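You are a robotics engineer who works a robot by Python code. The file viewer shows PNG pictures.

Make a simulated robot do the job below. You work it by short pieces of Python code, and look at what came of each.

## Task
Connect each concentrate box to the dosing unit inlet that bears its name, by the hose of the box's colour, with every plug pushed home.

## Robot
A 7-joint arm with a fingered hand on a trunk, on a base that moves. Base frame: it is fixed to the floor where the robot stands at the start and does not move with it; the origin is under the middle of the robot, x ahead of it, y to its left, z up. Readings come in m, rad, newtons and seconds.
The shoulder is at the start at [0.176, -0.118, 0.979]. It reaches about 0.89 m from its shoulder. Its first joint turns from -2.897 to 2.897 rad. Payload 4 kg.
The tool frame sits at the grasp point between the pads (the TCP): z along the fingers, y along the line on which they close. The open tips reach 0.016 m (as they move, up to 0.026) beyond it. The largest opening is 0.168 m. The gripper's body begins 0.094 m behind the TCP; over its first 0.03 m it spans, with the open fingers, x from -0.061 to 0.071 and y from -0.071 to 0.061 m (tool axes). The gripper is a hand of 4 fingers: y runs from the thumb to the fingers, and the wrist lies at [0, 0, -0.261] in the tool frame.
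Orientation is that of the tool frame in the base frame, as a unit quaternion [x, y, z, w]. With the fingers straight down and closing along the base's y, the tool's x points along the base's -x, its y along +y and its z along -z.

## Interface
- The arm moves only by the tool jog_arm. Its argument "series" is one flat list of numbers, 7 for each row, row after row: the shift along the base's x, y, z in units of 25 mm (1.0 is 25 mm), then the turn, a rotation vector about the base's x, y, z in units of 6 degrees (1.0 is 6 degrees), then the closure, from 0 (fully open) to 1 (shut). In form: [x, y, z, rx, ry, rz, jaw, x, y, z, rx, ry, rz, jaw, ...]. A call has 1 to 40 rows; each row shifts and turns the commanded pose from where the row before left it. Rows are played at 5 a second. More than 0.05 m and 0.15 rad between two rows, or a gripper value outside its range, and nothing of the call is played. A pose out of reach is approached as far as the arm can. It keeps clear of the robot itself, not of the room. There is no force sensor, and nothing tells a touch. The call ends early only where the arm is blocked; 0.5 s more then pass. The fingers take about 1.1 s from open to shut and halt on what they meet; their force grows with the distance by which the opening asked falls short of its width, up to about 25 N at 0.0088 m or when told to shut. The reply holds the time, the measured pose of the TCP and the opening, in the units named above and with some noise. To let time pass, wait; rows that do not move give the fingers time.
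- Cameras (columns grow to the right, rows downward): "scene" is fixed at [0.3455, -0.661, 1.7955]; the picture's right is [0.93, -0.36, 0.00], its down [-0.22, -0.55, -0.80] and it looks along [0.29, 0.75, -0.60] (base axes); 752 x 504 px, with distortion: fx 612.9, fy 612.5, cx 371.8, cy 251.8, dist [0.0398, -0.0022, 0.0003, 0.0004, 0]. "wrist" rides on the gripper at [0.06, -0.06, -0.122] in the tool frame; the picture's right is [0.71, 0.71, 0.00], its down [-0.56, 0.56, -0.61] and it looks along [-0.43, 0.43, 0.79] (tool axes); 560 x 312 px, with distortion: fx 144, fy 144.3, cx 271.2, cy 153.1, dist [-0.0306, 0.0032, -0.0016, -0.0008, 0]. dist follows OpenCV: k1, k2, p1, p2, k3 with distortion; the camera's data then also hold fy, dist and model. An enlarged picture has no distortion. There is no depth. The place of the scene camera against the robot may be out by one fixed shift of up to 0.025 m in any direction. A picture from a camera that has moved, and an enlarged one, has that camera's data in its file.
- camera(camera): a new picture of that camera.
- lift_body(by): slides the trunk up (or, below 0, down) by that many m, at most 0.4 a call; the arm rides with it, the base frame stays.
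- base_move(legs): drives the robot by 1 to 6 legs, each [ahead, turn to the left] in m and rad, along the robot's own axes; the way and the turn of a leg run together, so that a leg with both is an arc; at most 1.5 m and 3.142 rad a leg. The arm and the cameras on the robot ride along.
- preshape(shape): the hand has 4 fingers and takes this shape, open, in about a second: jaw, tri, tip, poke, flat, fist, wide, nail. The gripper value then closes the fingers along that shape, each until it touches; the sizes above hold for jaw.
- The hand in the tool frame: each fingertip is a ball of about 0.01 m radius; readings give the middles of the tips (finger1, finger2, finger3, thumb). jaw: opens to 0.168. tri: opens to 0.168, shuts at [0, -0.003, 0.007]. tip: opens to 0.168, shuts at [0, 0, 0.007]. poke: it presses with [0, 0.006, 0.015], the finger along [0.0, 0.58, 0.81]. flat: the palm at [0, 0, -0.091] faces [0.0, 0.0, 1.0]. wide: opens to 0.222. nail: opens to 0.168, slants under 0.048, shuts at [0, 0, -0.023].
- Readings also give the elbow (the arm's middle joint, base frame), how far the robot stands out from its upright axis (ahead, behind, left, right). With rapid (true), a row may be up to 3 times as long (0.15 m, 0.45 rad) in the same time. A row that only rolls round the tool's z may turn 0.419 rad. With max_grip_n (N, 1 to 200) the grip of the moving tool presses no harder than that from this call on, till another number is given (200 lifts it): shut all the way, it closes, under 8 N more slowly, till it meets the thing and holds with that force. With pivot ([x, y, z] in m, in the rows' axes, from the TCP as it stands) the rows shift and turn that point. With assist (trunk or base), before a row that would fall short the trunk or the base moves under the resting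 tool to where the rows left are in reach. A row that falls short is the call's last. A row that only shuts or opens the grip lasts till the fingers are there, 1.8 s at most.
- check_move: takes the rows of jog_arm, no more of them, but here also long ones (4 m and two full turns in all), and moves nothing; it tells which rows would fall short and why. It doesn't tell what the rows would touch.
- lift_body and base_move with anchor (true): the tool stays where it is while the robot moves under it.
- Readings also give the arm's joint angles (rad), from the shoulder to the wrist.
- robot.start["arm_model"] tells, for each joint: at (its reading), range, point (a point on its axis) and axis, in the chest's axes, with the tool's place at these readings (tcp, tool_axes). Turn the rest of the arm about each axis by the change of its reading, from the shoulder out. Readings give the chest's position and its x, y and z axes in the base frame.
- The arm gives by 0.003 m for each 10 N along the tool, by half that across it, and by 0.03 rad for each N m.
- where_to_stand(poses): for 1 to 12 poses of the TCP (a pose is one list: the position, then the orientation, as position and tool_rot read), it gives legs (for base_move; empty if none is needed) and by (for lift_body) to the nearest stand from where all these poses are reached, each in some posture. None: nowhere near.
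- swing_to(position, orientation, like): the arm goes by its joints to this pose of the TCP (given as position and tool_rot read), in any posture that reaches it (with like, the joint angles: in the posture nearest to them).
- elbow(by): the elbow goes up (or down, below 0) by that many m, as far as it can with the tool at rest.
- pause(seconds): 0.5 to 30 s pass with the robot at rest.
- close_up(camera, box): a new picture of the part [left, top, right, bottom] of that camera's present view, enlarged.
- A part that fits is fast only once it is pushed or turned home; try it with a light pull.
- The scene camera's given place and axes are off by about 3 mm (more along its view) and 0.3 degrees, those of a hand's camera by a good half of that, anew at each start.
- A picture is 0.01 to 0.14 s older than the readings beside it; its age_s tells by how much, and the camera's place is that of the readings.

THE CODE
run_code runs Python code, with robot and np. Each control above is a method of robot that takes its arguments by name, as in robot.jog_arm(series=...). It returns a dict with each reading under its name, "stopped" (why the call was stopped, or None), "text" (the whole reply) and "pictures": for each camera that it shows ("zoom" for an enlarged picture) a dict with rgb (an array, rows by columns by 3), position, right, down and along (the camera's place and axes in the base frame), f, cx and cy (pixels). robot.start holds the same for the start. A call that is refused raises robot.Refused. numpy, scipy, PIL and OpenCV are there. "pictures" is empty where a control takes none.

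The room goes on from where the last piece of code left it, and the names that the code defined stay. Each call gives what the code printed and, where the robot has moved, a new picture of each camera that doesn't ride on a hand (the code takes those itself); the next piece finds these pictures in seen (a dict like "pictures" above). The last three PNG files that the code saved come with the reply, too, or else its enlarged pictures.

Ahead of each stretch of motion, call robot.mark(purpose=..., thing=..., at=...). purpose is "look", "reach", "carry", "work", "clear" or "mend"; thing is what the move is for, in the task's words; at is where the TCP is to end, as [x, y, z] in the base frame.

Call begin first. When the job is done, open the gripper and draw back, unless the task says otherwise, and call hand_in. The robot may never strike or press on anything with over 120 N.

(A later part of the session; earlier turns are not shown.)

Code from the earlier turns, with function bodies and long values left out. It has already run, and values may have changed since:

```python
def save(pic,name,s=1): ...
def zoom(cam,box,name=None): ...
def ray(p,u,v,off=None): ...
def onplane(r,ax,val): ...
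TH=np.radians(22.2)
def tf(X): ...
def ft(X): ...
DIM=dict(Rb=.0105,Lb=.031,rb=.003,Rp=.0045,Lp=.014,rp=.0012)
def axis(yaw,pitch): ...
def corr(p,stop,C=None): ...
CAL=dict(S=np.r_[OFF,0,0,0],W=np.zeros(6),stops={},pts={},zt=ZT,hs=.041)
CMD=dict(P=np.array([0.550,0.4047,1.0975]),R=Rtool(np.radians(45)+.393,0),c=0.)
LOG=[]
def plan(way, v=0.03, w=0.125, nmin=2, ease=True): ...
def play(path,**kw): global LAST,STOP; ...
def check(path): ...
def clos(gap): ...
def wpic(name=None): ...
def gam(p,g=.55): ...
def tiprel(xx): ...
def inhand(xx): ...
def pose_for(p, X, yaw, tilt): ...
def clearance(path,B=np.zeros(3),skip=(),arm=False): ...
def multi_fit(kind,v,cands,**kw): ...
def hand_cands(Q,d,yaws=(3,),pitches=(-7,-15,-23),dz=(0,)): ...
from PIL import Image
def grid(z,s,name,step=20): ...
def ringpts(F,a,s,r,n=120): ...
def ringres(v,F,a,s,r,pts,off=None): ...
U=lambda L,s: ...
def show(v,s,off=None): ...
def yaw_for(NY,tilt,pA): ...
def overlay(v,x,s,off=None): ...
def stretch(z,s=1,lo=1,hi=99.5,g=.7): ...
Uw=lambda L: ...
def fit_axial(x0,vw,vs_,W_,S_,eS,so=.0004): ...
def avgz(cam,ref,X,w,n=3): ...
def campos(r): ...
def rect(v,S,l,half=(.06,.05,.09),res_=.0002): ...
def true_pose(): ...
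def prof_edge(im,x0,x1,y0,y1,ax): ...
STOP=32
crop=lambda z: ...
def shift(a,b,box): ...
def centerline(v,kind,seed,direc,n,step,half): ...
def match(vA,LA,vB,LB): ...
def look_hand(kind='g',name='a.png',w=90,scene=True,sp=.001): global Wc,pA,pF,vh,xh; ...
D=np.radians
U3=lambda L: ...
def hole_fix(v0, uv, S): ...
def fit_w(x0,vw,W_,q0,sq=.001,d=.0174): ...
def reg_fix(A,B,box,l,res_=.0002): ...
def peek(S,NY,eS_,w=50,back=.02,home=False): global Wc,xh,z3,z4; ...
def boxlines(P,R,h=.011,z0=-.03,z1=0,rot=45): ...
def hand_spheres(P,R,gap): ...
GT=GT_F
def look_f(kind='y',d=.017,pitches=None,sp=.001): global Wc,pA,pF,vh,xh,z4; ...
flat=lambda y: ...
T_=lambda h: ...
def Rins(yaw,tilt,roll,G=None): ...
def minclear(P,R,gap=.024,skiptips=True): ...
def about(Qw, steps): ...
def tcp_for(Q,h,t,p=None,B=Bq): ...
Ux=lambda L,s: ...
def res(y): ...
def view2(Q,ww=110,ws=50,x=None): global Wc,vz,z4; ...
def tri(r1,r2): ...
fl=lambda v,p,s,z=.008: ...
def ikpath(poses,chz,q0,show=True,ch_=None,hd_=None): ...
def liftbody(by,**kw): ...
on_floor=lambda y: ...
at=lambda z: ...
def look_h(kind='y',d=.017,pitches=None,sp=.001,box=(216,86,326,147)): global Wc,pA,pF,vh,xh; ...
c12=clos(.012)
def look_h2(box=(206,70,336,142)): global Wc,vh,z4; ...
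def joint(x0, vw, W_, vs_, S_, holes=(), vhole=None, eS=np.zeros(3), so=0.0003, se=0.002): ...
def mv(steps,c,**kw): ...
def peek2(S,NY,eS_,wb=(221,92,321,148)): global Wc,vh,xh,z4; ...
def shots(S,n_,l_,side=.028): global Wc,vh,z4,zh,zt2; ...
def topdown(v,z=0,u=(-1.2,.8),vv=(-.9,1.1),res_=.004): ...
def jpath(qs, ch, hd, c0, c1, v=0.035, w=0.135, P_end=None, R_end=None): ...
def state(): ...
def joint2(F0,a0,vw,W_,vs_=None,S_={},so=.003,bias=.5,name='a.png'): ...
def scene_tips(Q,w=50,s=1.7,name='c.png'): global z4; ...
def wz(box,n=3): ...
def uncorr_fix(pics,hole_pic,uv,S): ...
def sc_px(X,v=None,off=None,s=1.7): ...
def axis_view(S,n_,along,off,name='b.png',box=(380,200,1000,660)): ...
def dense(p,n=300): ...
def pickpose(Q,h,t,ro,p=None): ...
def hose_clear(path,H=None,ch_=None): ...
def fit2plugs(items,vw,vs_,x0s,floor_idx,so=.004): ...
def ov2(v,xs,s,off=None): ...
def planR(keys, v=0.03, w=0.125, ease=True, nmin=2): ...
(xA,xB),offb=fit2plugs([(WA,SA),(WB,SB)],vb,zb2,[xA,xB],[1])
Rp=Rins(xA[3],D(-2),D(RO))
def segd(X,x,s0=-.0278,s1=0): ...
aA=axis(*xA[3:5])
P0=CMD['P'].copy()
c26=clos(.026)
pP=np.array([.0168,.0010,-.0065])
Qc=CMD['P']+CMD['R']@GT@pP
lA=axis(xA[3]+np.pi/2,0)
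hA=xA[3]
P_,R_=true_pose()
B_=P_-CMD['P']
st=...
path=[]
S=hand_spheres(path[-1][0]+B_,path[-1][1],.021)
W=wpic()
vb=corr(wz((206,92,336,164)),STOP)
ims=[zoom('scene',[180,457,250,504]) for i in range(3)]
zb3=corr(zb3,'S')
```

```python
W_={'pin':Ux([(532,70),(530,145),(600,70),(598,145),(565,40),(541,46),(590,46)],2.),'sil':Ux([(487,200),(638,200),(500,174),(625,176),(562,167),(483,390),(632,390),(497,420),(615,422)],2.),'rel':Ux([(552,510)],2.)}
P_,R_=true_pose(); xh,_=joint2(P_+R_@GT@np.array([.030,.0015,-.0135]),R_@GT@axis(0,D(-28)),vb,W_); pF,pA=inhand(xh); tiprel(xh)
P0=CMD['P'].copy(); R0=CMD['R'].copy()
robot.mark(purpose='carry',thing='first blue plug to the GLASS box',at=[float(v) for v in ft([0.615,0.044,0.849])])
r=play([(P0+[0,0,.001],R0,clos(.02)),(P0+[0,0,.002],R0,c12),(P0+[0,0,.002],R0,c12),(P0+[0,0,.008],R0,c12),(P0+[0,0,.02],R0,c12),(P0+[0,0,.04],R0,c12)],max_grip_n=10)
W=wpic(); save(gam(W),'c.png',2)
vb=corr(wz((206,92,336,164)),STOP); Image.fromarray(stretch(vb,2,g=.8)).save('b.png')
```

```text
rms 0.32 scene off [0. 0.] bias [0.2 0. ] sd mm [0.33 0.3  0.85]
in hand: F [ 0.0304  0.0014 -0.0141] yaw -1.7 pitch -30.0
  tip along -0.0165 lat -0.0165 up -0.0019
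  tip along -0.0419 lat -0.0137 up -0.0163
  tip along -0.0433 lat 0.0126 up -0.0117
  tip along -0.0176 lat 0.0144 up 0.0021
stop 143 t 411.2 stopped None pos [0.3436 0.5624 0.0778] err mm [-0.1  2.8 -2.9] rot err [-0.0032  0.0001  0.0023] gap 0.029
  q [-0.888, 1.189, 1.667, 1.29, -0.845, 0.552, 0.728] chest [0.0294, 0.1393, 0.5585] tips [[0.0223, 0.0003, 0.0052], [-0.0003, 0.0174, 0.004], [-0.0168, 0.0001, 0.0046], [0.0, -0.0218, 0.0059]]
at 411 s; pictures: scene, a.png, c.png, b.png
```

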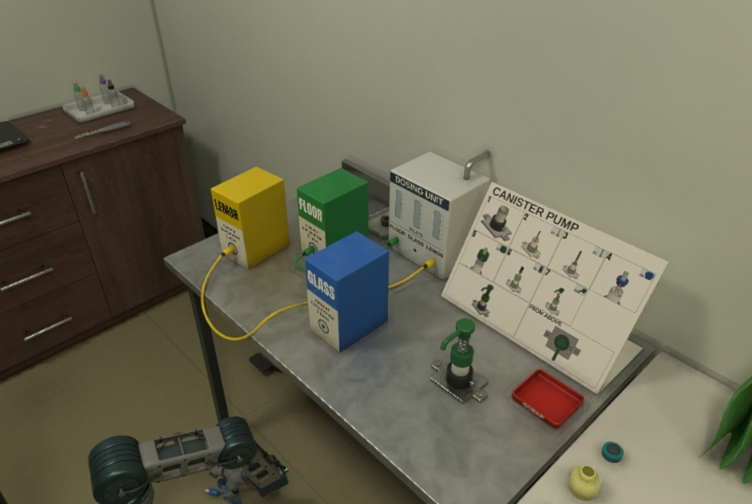

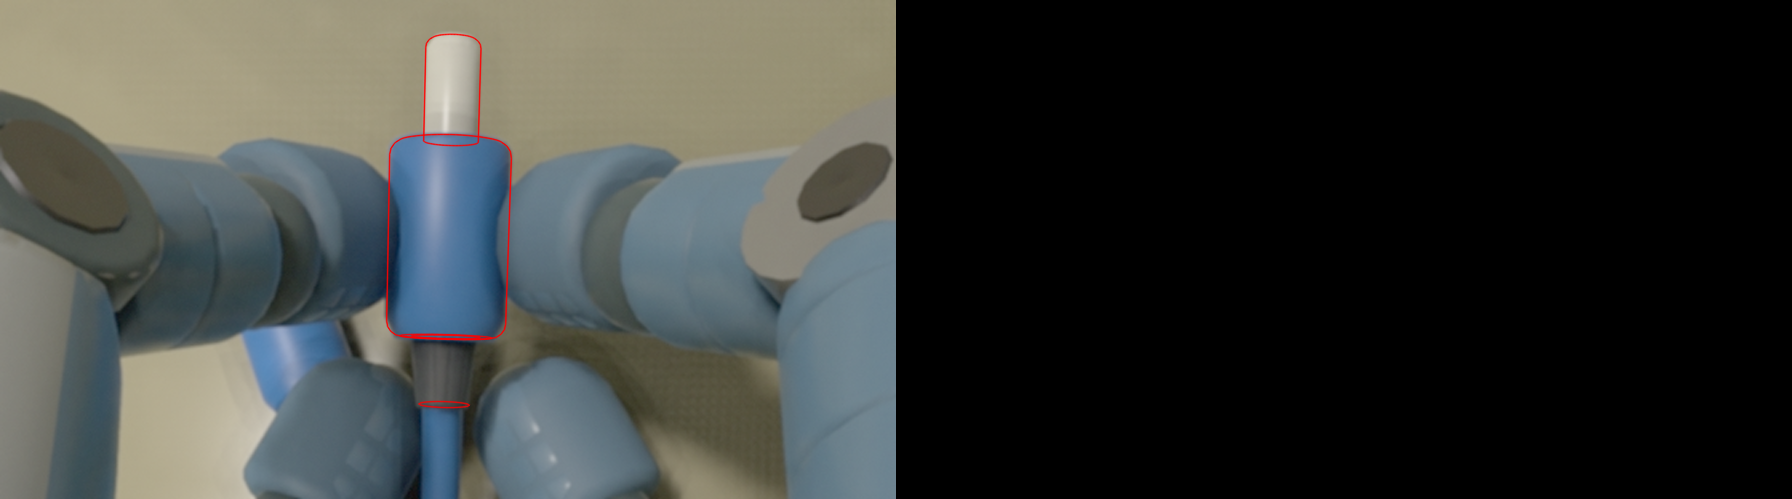

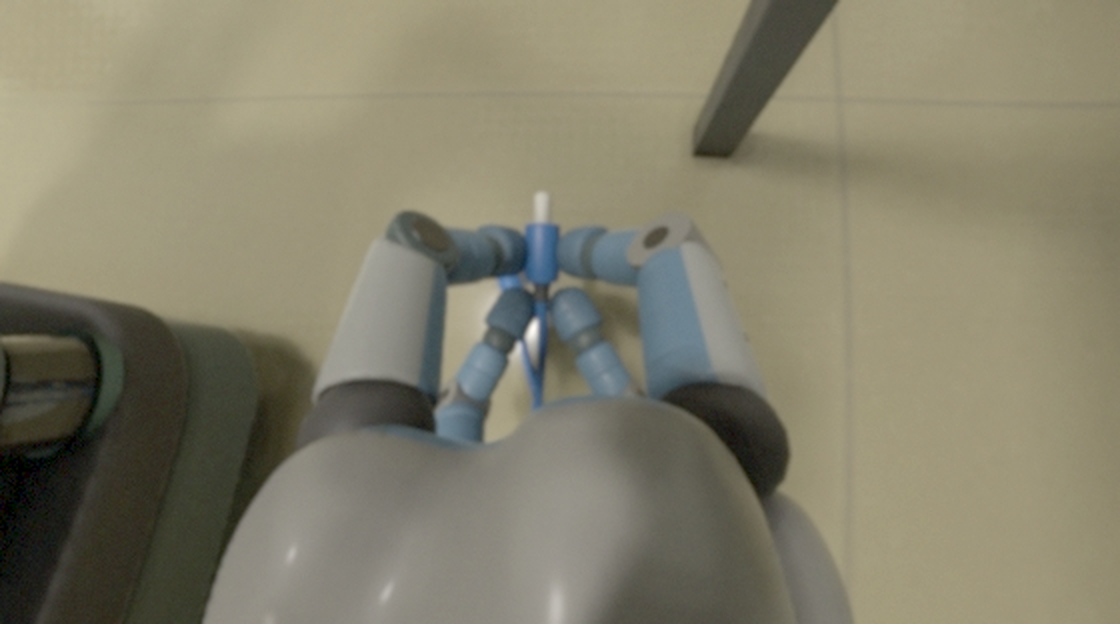

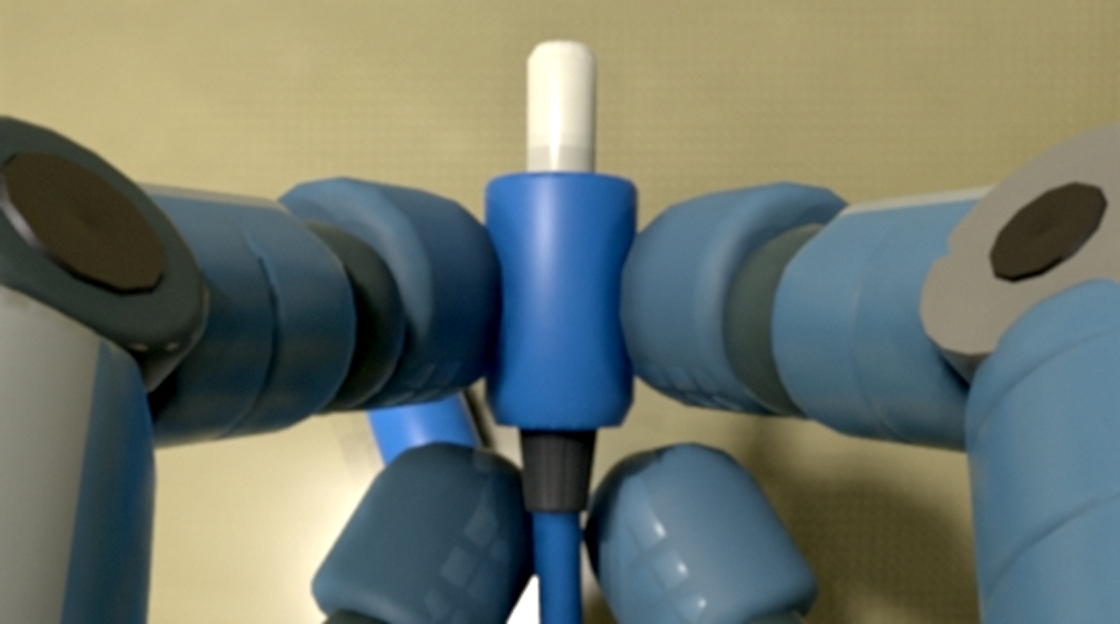

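```python
for s,P,R,Pm,Rm,r in LOG:
    if s in (100,101,102,103,106,107,108,109,124,125,126,141,142,143): print(s,r['finger_gap'],r['fingertips'])
W_={'pin':Ux([(528,70),(527,145),(596,70),(595,145),(562,40),(537,46),(587,46)],2.),'sil':Ux([(486,205),(637,205),(499,179),(624,181),(561,172),(487,395),(633,395),(501,425),(616,426)],2.),'rel':Ux([(556,513)],2.)}
P_,R_=true_pose(); xh,_=joint2(P_+R_@GT@pF,R_@GT@pA,vb,W_); pF,pA=inhand(xh); tiprel(xh)
vb2=corr(wz((236,128,306,167)),STOP); Image.fromarray(stretch(vb2,2,g=.7)).save('b.png')
ims=[zoom('scene',[180,457,250,504]) for i in range(3)]; zb3=dict(ims[-1]); zb3['rgb']=np.mean([np.asarray(i['rgb'],float) for i in ims],0); zb3=corr(zb3,'S')
Image.fromarray(stretch(zb3,1.5)).save('c.png')
```

```text
100 0.0331 [[0.0234, -0.0003, 0.0049], [0.0, 0.0211, 0.0046], [-0.0224, -0.0003, 0.0053], [-0.0004, -0.0242, 0.0062]]
101 0.0331 [[0.0234, -0.0003, 0.0049], [0.0, 0.0211, 0.0046], [-0.021, -0.0011, 0.0043], [-0.0004, -0.0242, 0.0062]]
102 0.0297 [[0.0211, 0.0004, 0.006], [0.0001, 0.0106, 0.0005], [-0.0123, 0.0002, 0.001], [0.0002, -0.0217, 0.0051]]
103 0.0296 [[0.0211, 0.0004, 0.006], [0.0001, 0.0106, 0.0005], [-0.0123, 0.0002, 0.001], [0.0002, -0.0217, 0.0051]]
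106 0.0296 [[0.023, -0.0002, 0.0056], [0.0002, 0.0123, 0.0015], [-0.0123, 0.0002, 0.001], [0.0002, -0.0217, 0.0051]]
107 0.0296 [[0.023, -0.0002, 0.0056], [0.0002, 0.0123, 0.0015], [-0.0123, 0.0002, 0.001], [0.0002, -0.0217, 0.0051]]
108 0.0274 [[0.023, -0.0002, 0.0056], [-0.0001, 0.0119, 0.0024], [-0.0122, 0.0005, 0.0021], [0.0002, -0.0218, 0.0063]]
109 0.0272 [[0.0217, -0.0001, 0.007], [-0.0001, 0.0119, 0.0024], [-0.0134, 0.0002, 0.0025], [0.0002, -0.0218, 0.0063]]
124 0.0306 [[0.0217, 0.0005, 0.0063], [0.0007, 0.0186, 0.0043], [-0.018, -0.0004, 0.0041], [0.0005, -0.0232, 0.0058]]
125 0.0279 [[0.0211, 0.0007, 0.0057], [0.0001, 0.0139, 0.002], [-0.0144, -0.0003, 0.0018], [-0.0002, -0.0224, 0.0065]]
126 0.0278 [[0.0211, 0.0007, 0.0057], [-0.0004, 0.0134, 0.0021], [-0.0144, -0.0003, 0.0018], [-0.0002, -0.0224, 0.0065]]
141 0.0296 [[0.0245, -0.0001, 0.0065], [0.0002, 0.0206, 0.0048], [-0.0195, -0.0001, 0.0049], [-0.0006, -0.0231, 0.0074]]
142 0.03 [[0.0219, -0.001, 0.005], [0.0004, 0.019, 0.0049], [-0.0189, 0.0004, 0.0043], [-0.0007, -0.0225, 0.0057]]
143 0.029 [[0.0223, 0.0003, 0.0052], [-0.0003, 0.0174, 0.004], [-0.0168, 0.0001, 0.0046], [0.0, -0.0218, 0.0059]]
rms 0.52 scene off [0. 0.] bias [0.1 0. ] sd mm [0.32 0.29 0.83]
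in hand: F [ 0.0306  0.0016 -0.0128] yaw -0.3 pitch -26.4
  tip along -0.0168 lat -0.0174 up -0.0027
  tip along -0.0425 lat -0.0119 up -0.0134
  tip along -0.0418 lat 0.0117 up -0.0099
  tip along -0.0167 lat 0.0137 up 0.0015
at 411 s; pictures: a.png, b.png, c.png
```

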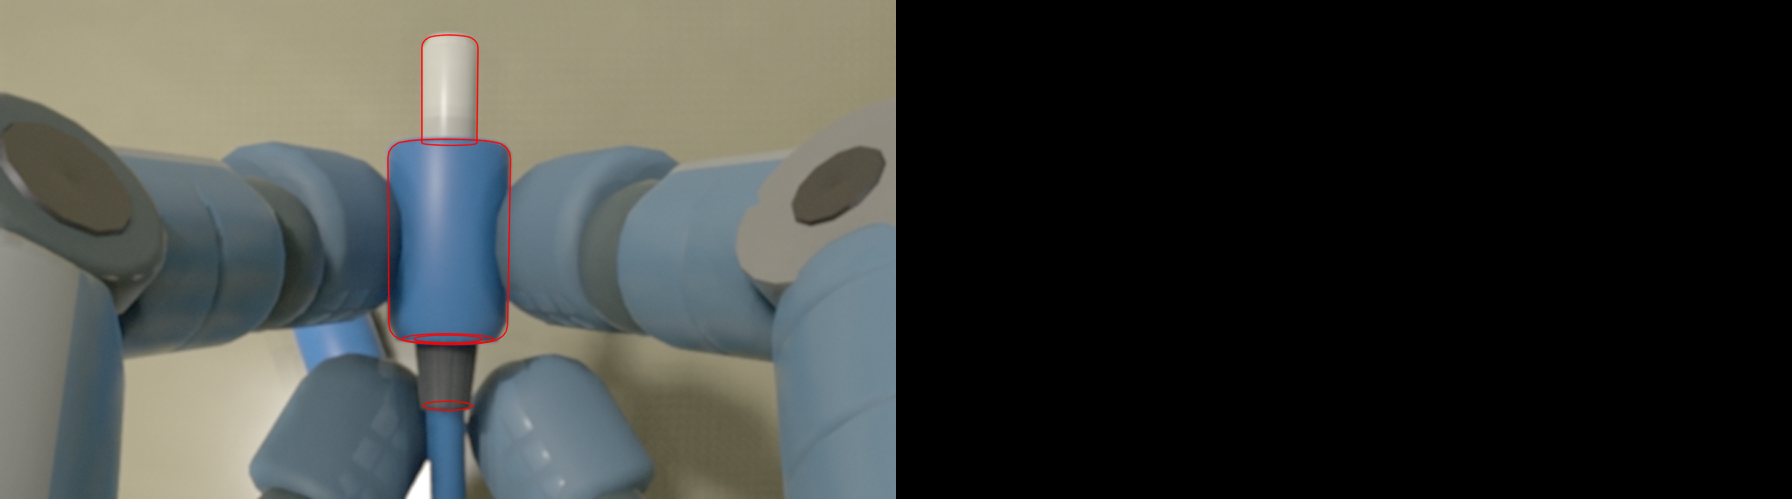

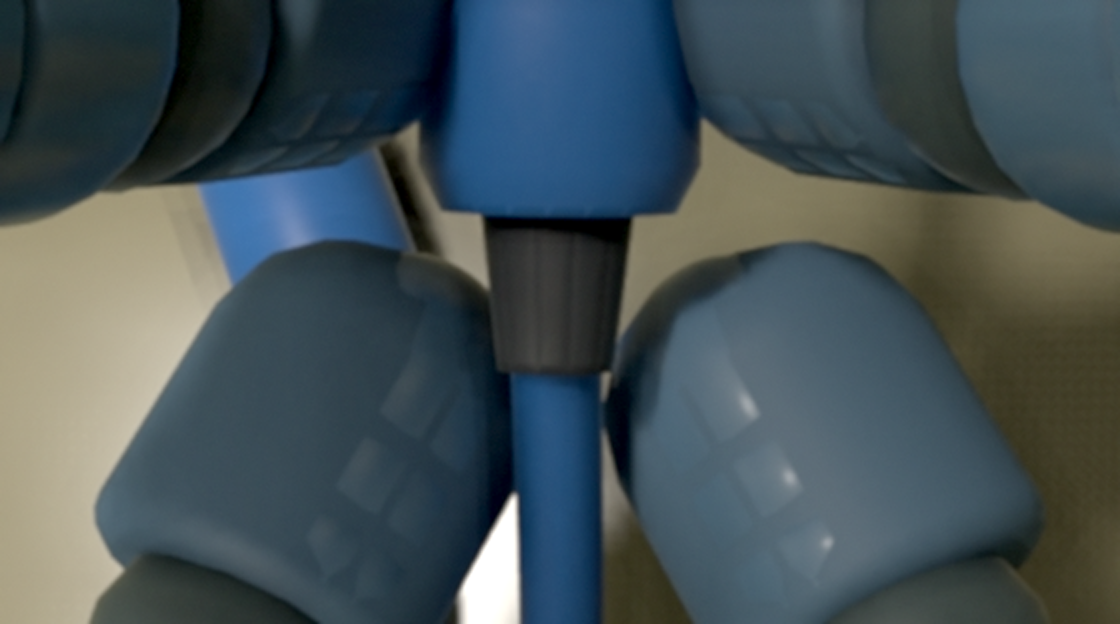

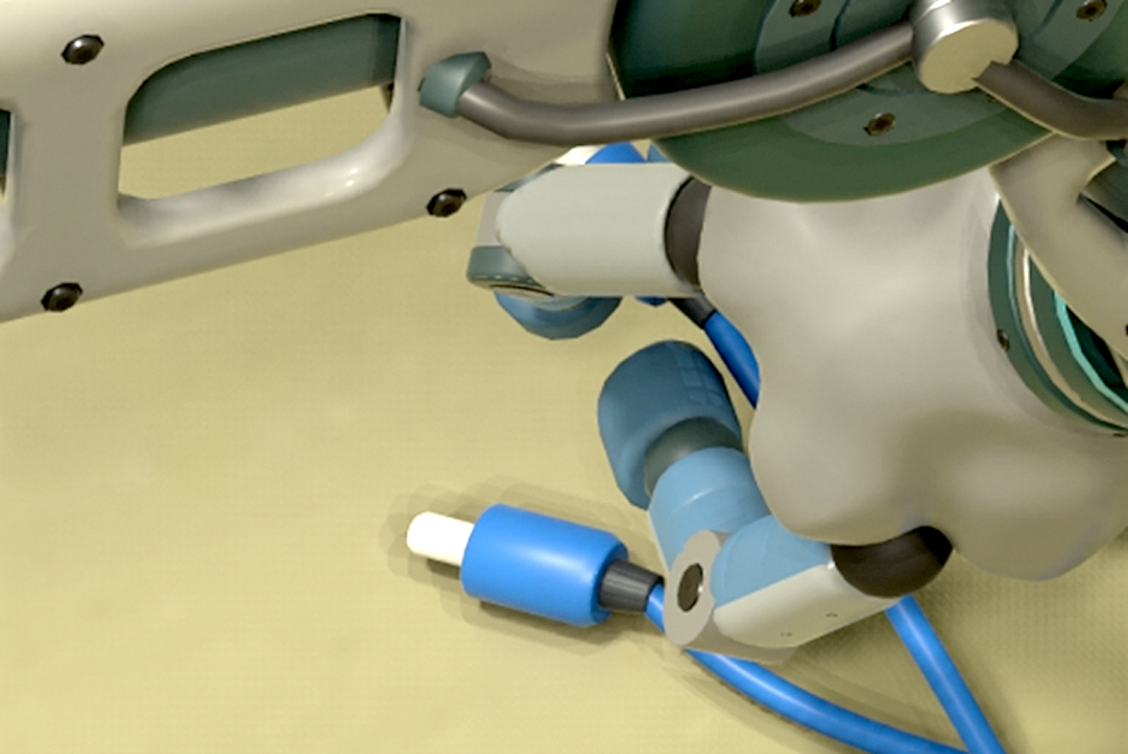

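```python
c08=clos(.008)
r=play([(CMD['P'].copy(),CMD['R'].copy(),c08)],max_grip_n=10)
W=wpic()
vb=corr(wz((206,92,336,164)),STOP); Image.fromarray(stretch(vb,2,g=.8)).save('b.png')
```

```text
stop 144 t 411.9 stopped None pos [0.3436 0.5624 0.0777] err mm [-0.1  2.8 -3. ] rot err [-0.0032  0.0001  0.0023] gap 0.029
  q [-0.888, 1.19, 1.667, 1.29, -0.845, 0.552, 0.728] chest [0.0294, 0.1393, 0.5585] tips [[0.0223, 0.0003, 0.0052], [-0.0003, 0.0174, 0.004], [-0.0168, 0.0001, 0.0046], [0.0, -0.0218, 0.0059]]
at 412 s; pictures: scene, b.png
```

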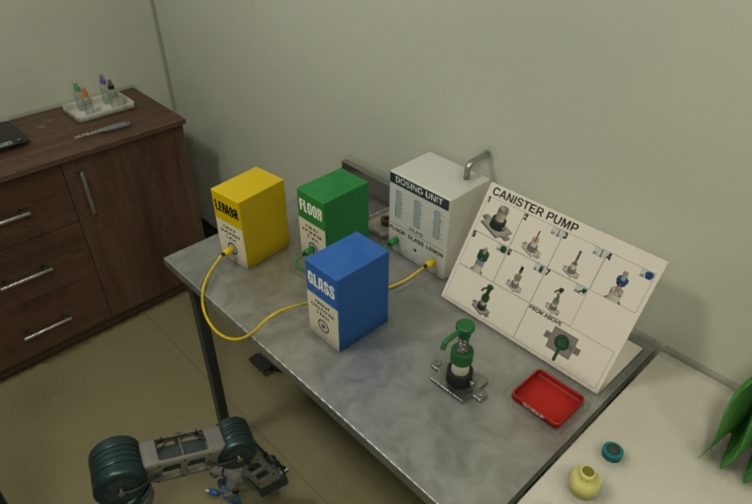

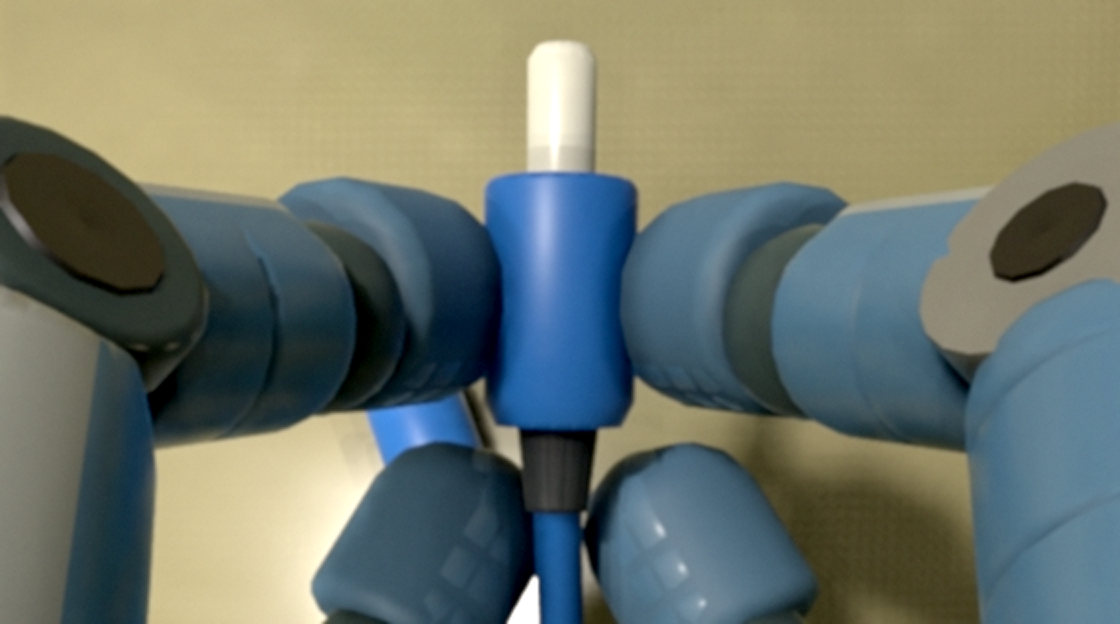

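```python
r=play([(CMD['P'].copy(),CMD['R'].copy(),1.0)],max_grip_n=11)
W=wpic()
vb=corr(wz((206,92,336,164)),STOP); Image.fromarray(stretch(vb,2,g=.8)).save('b.png')
print(r['text'])
```

```text
stop 145 t 412.6 stopped None pos [0.3436 0.5624 0.0777] err mm [-0.1  2.8 -3. ] rot err [-0.0032  0.0001  0.0023] gap 0.0282
  q [-0.888, 1.19, 1.667, 1.29, -0.845, 0.552, 0.728] chest [0.0294, 0.1393, 0.5585] tips [[0.0223, 0.0003, 0.0052], [0.0004, 0.0158, 0.0042], [-0.0168, 0.0001, 0.0046], [0.0, -0.0218, 0.0059]]
time_s: 412.6
position: [0.3436, 0.5624, 0.0777]
tool_rot: [0.734, 0.535, -0.013, -0.417]
finger_gap: 0.0282
shape: jaw
fingertips: [[0.0223, 0.0003, 0.0052], [0.0004, 0.0158, 0.0042], [-0.0168, 0.0001, 0.0046], [0.0, -0.0218, 0.0059]]
joint angles: [-0.888, 1.19, 1.667, 1.29, -0.845, 0.552, 0.728]
elbow: [0.3878, 0.3455, 0.4965]
joints allow a turn about the tool's z of: [2.269, -4.189]
trunk travel left (down, up): [-0.043, 0.547]
robot x, y, heading: [0.0283, 0.1369, 0.388]
stands out: [0.553, 0.255, 0.302, 0.267]
chest position: [0.0294, 0.1393, 0.5585]
chest axes: [[0.924, 0.3825, -0.0001], [-0.3825, 0.924, -0.0001], [0.0, 0.0001, 1.0]]
at 413 s; pictures: scene, b.png
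```

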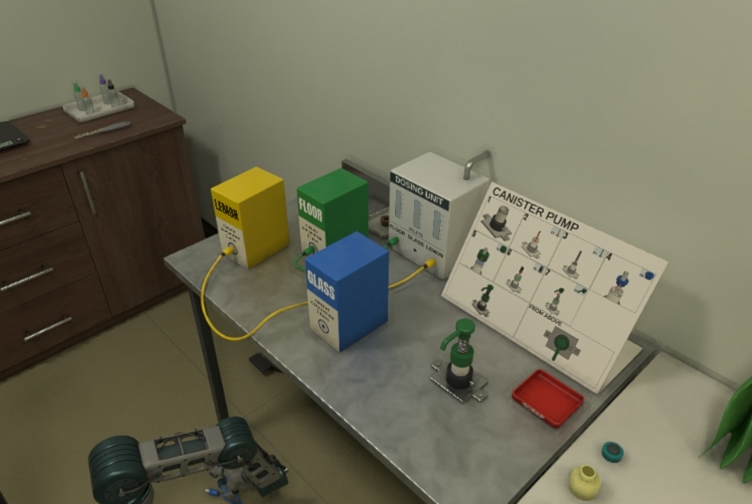

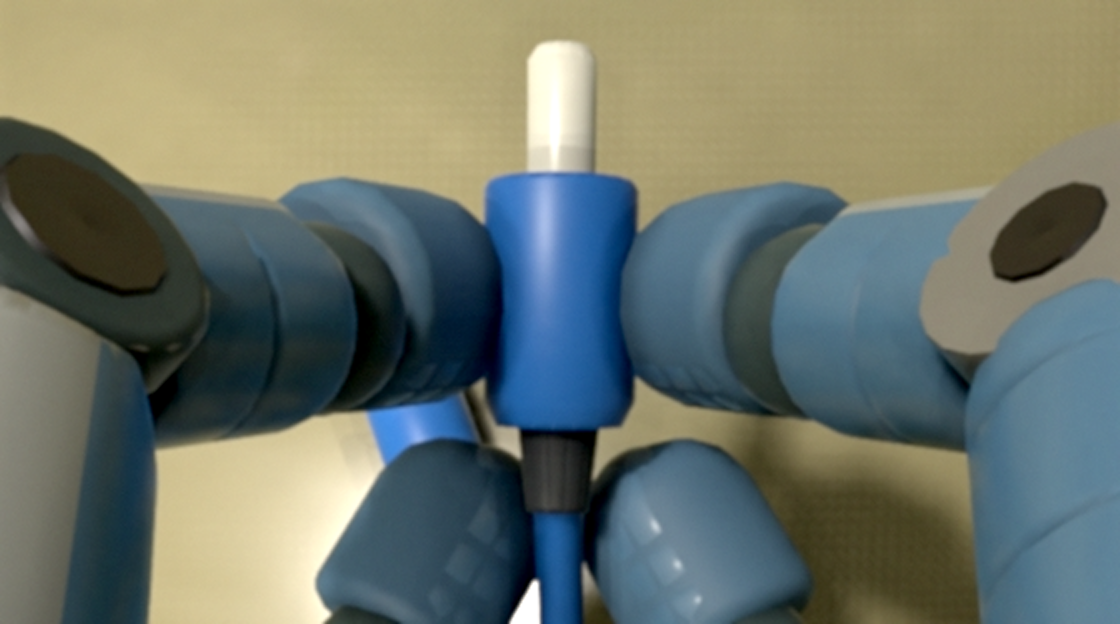

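```python
q0,ch,hd=state(); print(tf(ch))
qq=ikpath([((.53,.39,.08),98,49,8),((.52,.33,.2),85,42),((.50,.22,.35),55,32),((.48,.10,.46),25,25),((.48,.06,.475),12,24)],.56,q0)
print()
qq=ikpath([((.48,.06,.875),12,24),((.56,.05,.865),3,27),((.62,.044,.85),0,28),((.665,.044,.843),0,28)],.96,qq)
```

```text
[0.0799 0.1179 0.5585]
(0.53, 0.39, 0.08) 98 49 err 0.00 [-0.88  1.17  1.67  1.26 -0.85  0.6   0.65] sh [0.25 0.25 0.56] el [0.49 0.17 0.5 ] j5 [0.57 0.15 0.3 ]
(0.52, 0.33, 0.2) 85 42 err 0.00 [-1.17  1.69  1.07  1.94 -0.72  0.38  0.55] sh [0.2  0.27 0.56] el [0.42 0.15 0.65] j5 [0.47 0.12 0.45]
(0.5, 0.22, 0.35) 55 32 err 0.00 [-1.28  2.06  0.35  2.3  -0.64  0.5   0.92] sh [0.19 0.28 0.56] el [0.28 0.19 0.79] j5 [0.37 0.1  0.62]
(0.48, 0.1, 0.46) 25 25 err 0.00 [-1.17  2.23 -0.01  2.19 -0.66  0.81  1.38] sh [0.2  0.27 0.56] el [0.22 0.24 0.82] j5 [0.32 0.07 0.73]
(0.48, 0.06, 0.475) 12 24 err 0.00 [-1.12  2.22 -0.04  2.15 -0.61  0.82  1.54] sh [0.21 0.27 0.56] el [0.22 0.24 0.82] j5 [0.31 0.07 0.74]

(0.48, 0.06, 0.875) 12 24 err 0.00 [-1.12  2.22 -0.04  2.15 -0.61  0.82  1.54] sh [0.21 0.27 0.96] el [0.22 0.24 1.22] j5 [0.31 0.07 1.14]
(0.56, 0.05, 0.865) 3 27 err 0.00 [-1.1   1.99  0.1   2.04 -0.48  0.65  1.78] sh [0.21 0.27 0.96] el [0.25 0.22 1.22] j5 [0.38 0.07 1.13]
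(0.62, 0.044, 0.85) 0 28 err 0.00 [-1.06  1.82  0.25  1.91 -0.39  0.58  1.89] sh [0.22 0.26 0.96] el [0.29 0.2  1.21] j5 [0.44 0.06 1.12]
(0.665, 0.044, 0.843) 0 28 err 0.00 [-1.02  1.68  0.35  1.79 -0.35  0.58  1.95] sh [0.23 0.26 0.96] el [0.32 0.18 1.19] j5 [0.48 0.06 1.11]
at 413 s; pictures: none, as the robot has not moved
```

```python
keys=[(ft([.525,.385,.12]),Rins(T_(96),D(48),D(5)),1.),(ft([.515,.32,.22]),Rins(T_(82),D(42),0),1.),(ft([.50,.21,.36]),Rins(T_(52),D(33),0),1.),(ft([.485,.10,.48]),Rins(T_(20),D(26),0),1.)]
path=[(CMD['P'].copy(),CMD['R'].copy(),1.)]+planR(keys,v=.026,w=.11); check(path); clearance(path,arm=True); hose_clear(path)
r=play(path,max_grip_n=14)
W=wpic(); save(gam(W),'c.png',2)
vb=corr(wz((206,92,336,164)),STOP); Image.fromarray(stretch(vb,2,g=.8)).save('b.png')
```

```text
22 rows: every row is in reach
fingertips at the last pose, as now bent (base frame): [[0.434, 0.279, 0.478], [0.412, 0.265, 0.468], [0.396, 0.282, 0.468], [0.413, 0.302, 0.478]]
clear mm: {} [-1.09  2.19 -0.1   2.22 -0.7   0.83  1.49]
hose clearance (np.float64(0.11992846974766094), 'elbow', 6, array([0.55, 0.23, 0.77]))
stop 146 t 417.6 stopped None pos [0.4106 0.2798 0.477 ] err mm [-0.7  4.  -3. ] rot err [-0.0019  0.0083 -0.0014] gap 0.0225
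  q [-1.061, 2.143, -0.119, 2.25, -0.682, 0.822, 1.484] chest [0.0287, 0.1401, 0.5597] tips [[0.0216, 0.0, 0.0068], [0.0004, 0.013, 0.0032], [-0.013, 0.0, 0.0027], [0.001, -0.0212, 0.0053]]
at 418 s; pictures: scene, c.png, b.png
```

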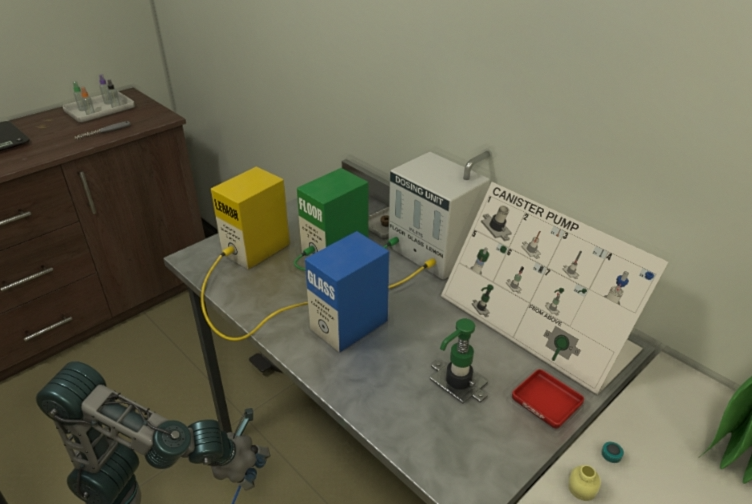

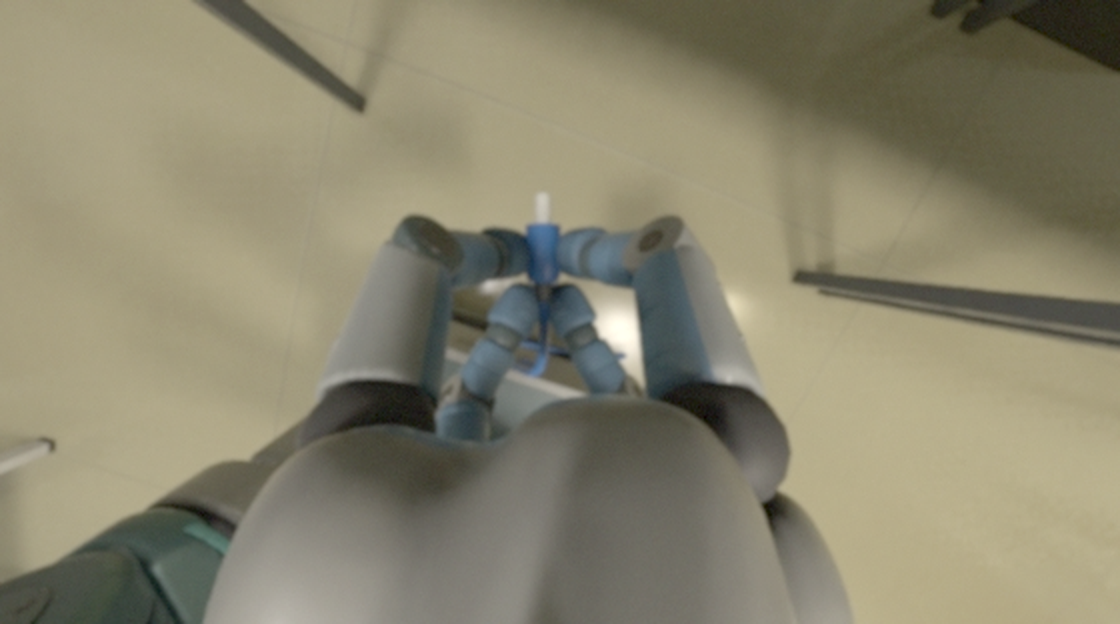

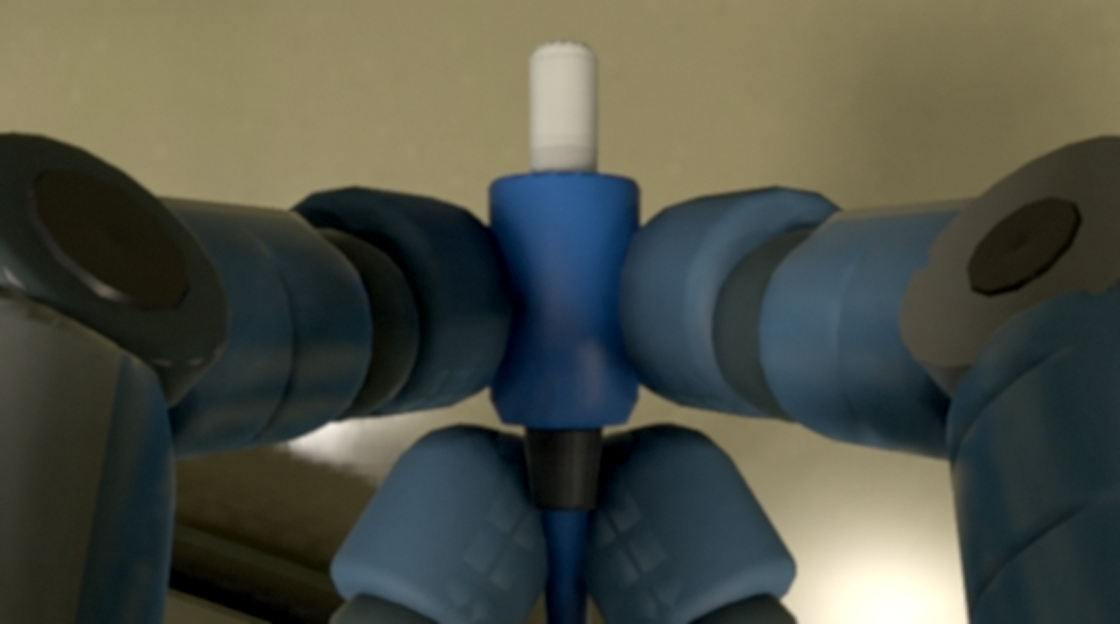

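```python
v=corr(wz((215,130,345,203)),STOP); Image.fromarray(stretch(v,2,g=.7)).save('a.png')
z=zoom('scene',[150,390,320,504]); save(gam(z,.7),'b.png',1.5)
Wc=corr(W,STOP)
for uv in [(311,177),(290,175),(265,171),(262,183),(270,183)]: print(uv,tf(onplane(ray(Wc,*uv),2,.005)).round(3),tf(onplane(ray(Wc,*uv),2,.25)).round(3))
```

```text
(311, 177) [ 0.34  -0.14   0.005] [ 0.406 -0.04   0.25 ]
(290, 175) [ 0.316 -0.046  0.005] [0.392 0.016 0.25 ]
(265, 171) [0.295 0.067 0.005] [0.379 0.084 0.25 ]
(262, 183) [0.236 0.06  0.005] [0.344 0.081 0.25 ]
(270, 183) [0.248 0.026 0.005] [0.351 0.06  0.25 ]
at 418 s; pictures: a.png, b.png
```

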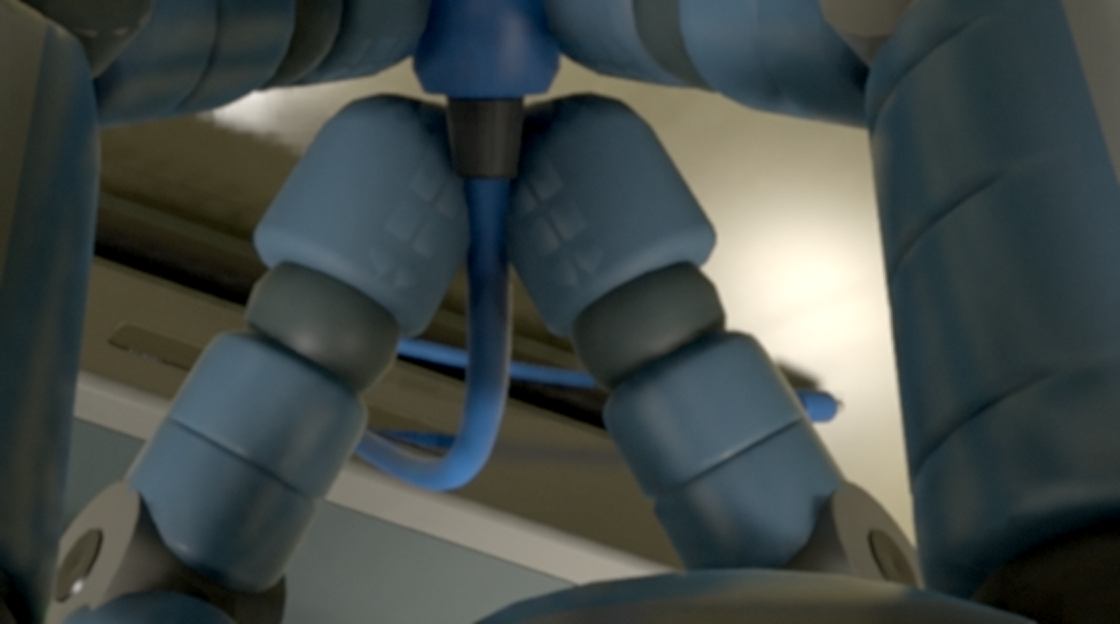

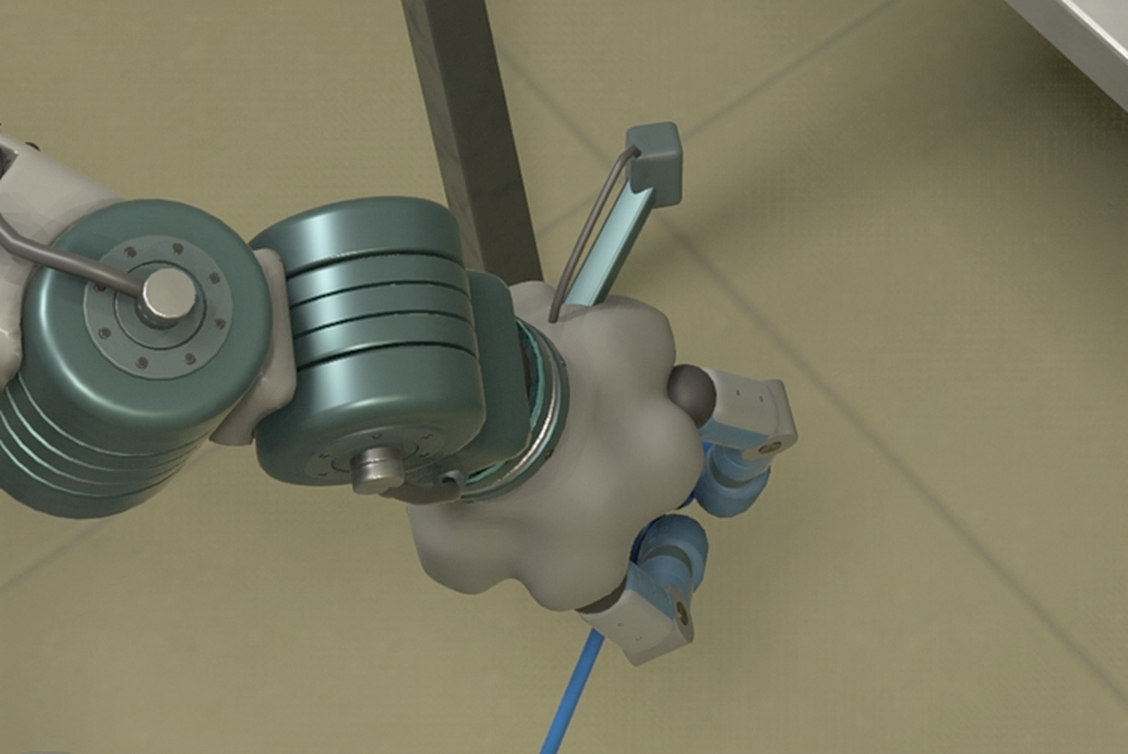

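```python
r=liftbody(0.4)
W=wpic(); save(gam(W),'c.png',2)
vb=corr(wz((206,92,336,164)),STOP); Image.fromarray(stretch(vb,2,g=.8)).save('b.png')
```

```text
stop 147 None [0.411  0.2798 0.8754] err [-0.3  4.  -4.6] [-0.0022  0.008   0.0005] q [-1.051, 2.138, -0.126, 2.255, -0.684, 0.824, 1.48] elbow [0.2221 0.26   1.223 ] [0.0287, 0.139, 0.959]
at 426 s; pictures: scene, c.png, b.png
```

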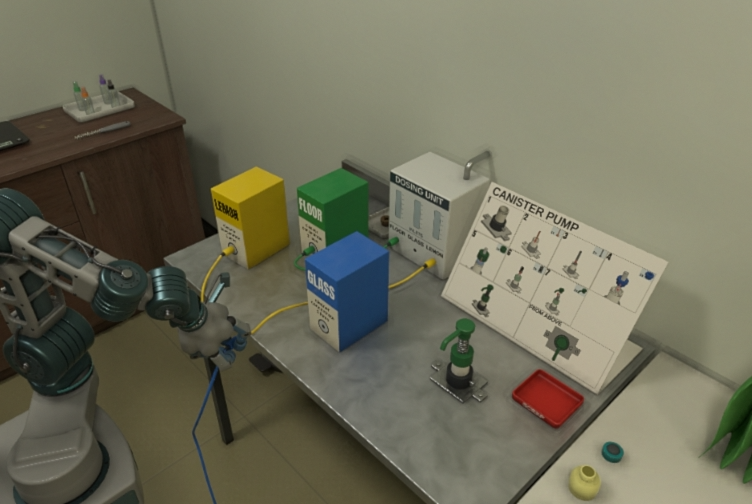

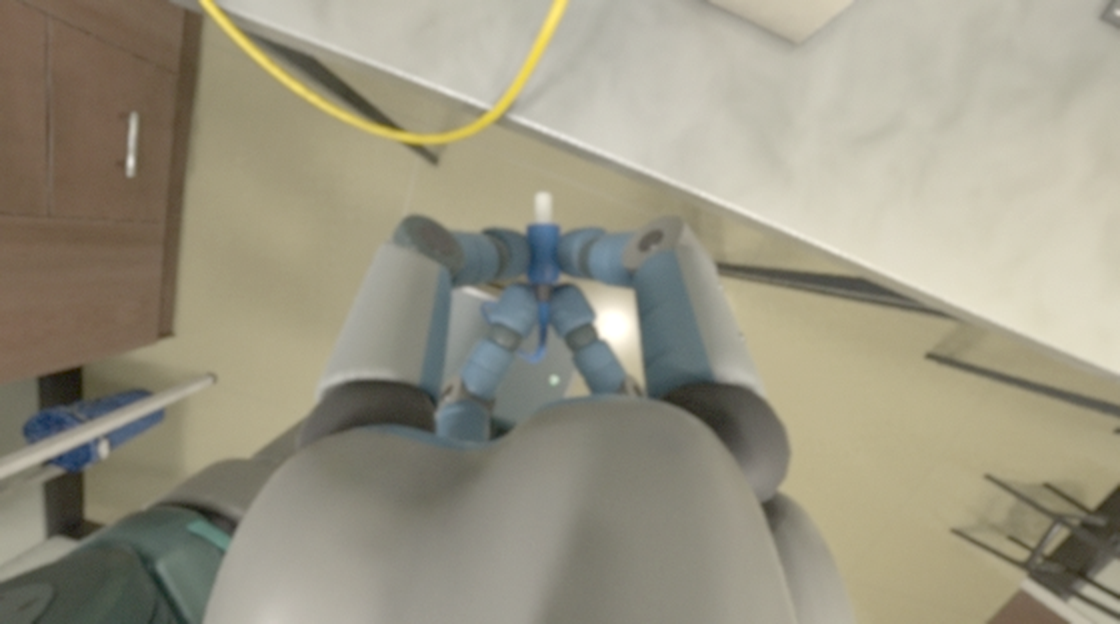

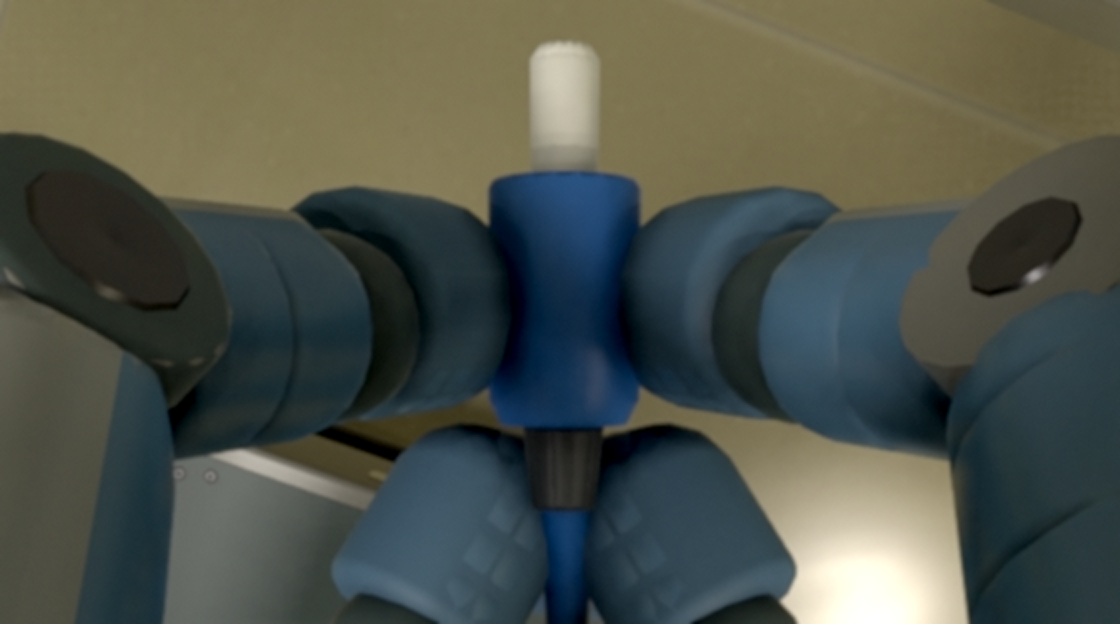

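```python
W_={'pin':Ux([(530,70),(531,145),(600,70),(598,145),(565,41),(540,47),(590,47)],2.),'sil':Ux([(489,205),(640,205),(502,179),(627,180),(564,171),(491,395),(637,395),(505,425),(622,425)],2.),'rel':Ux([(565,510)],2.)}
P_,R_=true_pose(); xh,_=joint2(P_+R_@GT@pF,R_@GT@pA,vb,W_); pF,pA=inhand(xh); tiprel(xh)
SG=CAL['pts']['Gbox']; NG=D(22.3); nG=axis(NG,0); lG=axis(NG+np.pi/2,0); nn_,ll_=nG,lG
pT=pF+DIM['Lp']*pA; tl=-np.arcsin(pA[2])+D(1.5); yawG=NG-np.arctan2(pA[1],pA[0])*.8
Pp=pose_for(pT,SG-.028*nG+[0,0,.001],yawG,tl); print(tf(Pp),np.degrees(tl),np.degrees(yawG-TH))
path=plan([(ft([0.55,0.058,0.868]),T_(6),(tl+D(26))/2,1.),(Pp,yawG,tl,1.)],v=.02,w=.1); check(path); clearance(path,arm=True); hose_clear(path)
r=play(path)
shots(SG,nG,lG); zp_raw=wz((206,92,336,164)); Image.fromarray(stretch(zp_raw,2,g=.8)).save('c.png')
```

```text
rms 0.47 scene off [0. 0.] bias [0.2 0. ] sd mm [0.11 0.11 0.93]
in hand: F [ 0.0306  0.0012 -0.0131] yaw -0.1 pitch -27.1
  tip along -0.0165 lat -0.0165 up -0.0014
  tip along -0.0396 lat -0.0107 up -0.0092
  tip along -0.0402 lat 0.0079 up -0.0088
  tip along -0.0168 lat 0.0130 up 0.0002
[0.6133 0.0413 0.848 ] 28.602485326166647 0.1774792999444306
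9 rows: every row is in reach
fingertips at the last pose, as now bent (base frame): [[0.572, 0.266, 0.845], [0.549, 0.262, 0.837], [0.542, 0.279, 0.837], [0.561, 0.293, 0.846]]
clear mm: {'blue': (42, 'cam', 8), 'table': (27, 'tip', 8)} [-0.95  1.74  0.17  2.02 -0.41  0.54  1.85]
hose clearance (np.float64(0.059394721712829834), 'mid', 8, array([0.64, 0.14, 0.86]))
stop 148 t 433.7 stopped None pos [0.5527 0.2738 0.8447] err mm [ 0.5  3.8 -3.3] rot err [-0.0005  0.0027  0.0046] gap 0.0214
  q [-0.916, 1.7, 0.161, 2.047, -0.403, 0.532, 1.848] chest [0.0287, 0.1389, 0.959] tips [[0.0216, 0.0, 0.0068], [0.0003, 0.012, 0.0022], [-0.013, 0.0, 0.0027], [-0.0001, -0.0211, 0.0072]]
at 441 s; pictures: scene, a.png, b.png, c.png
```

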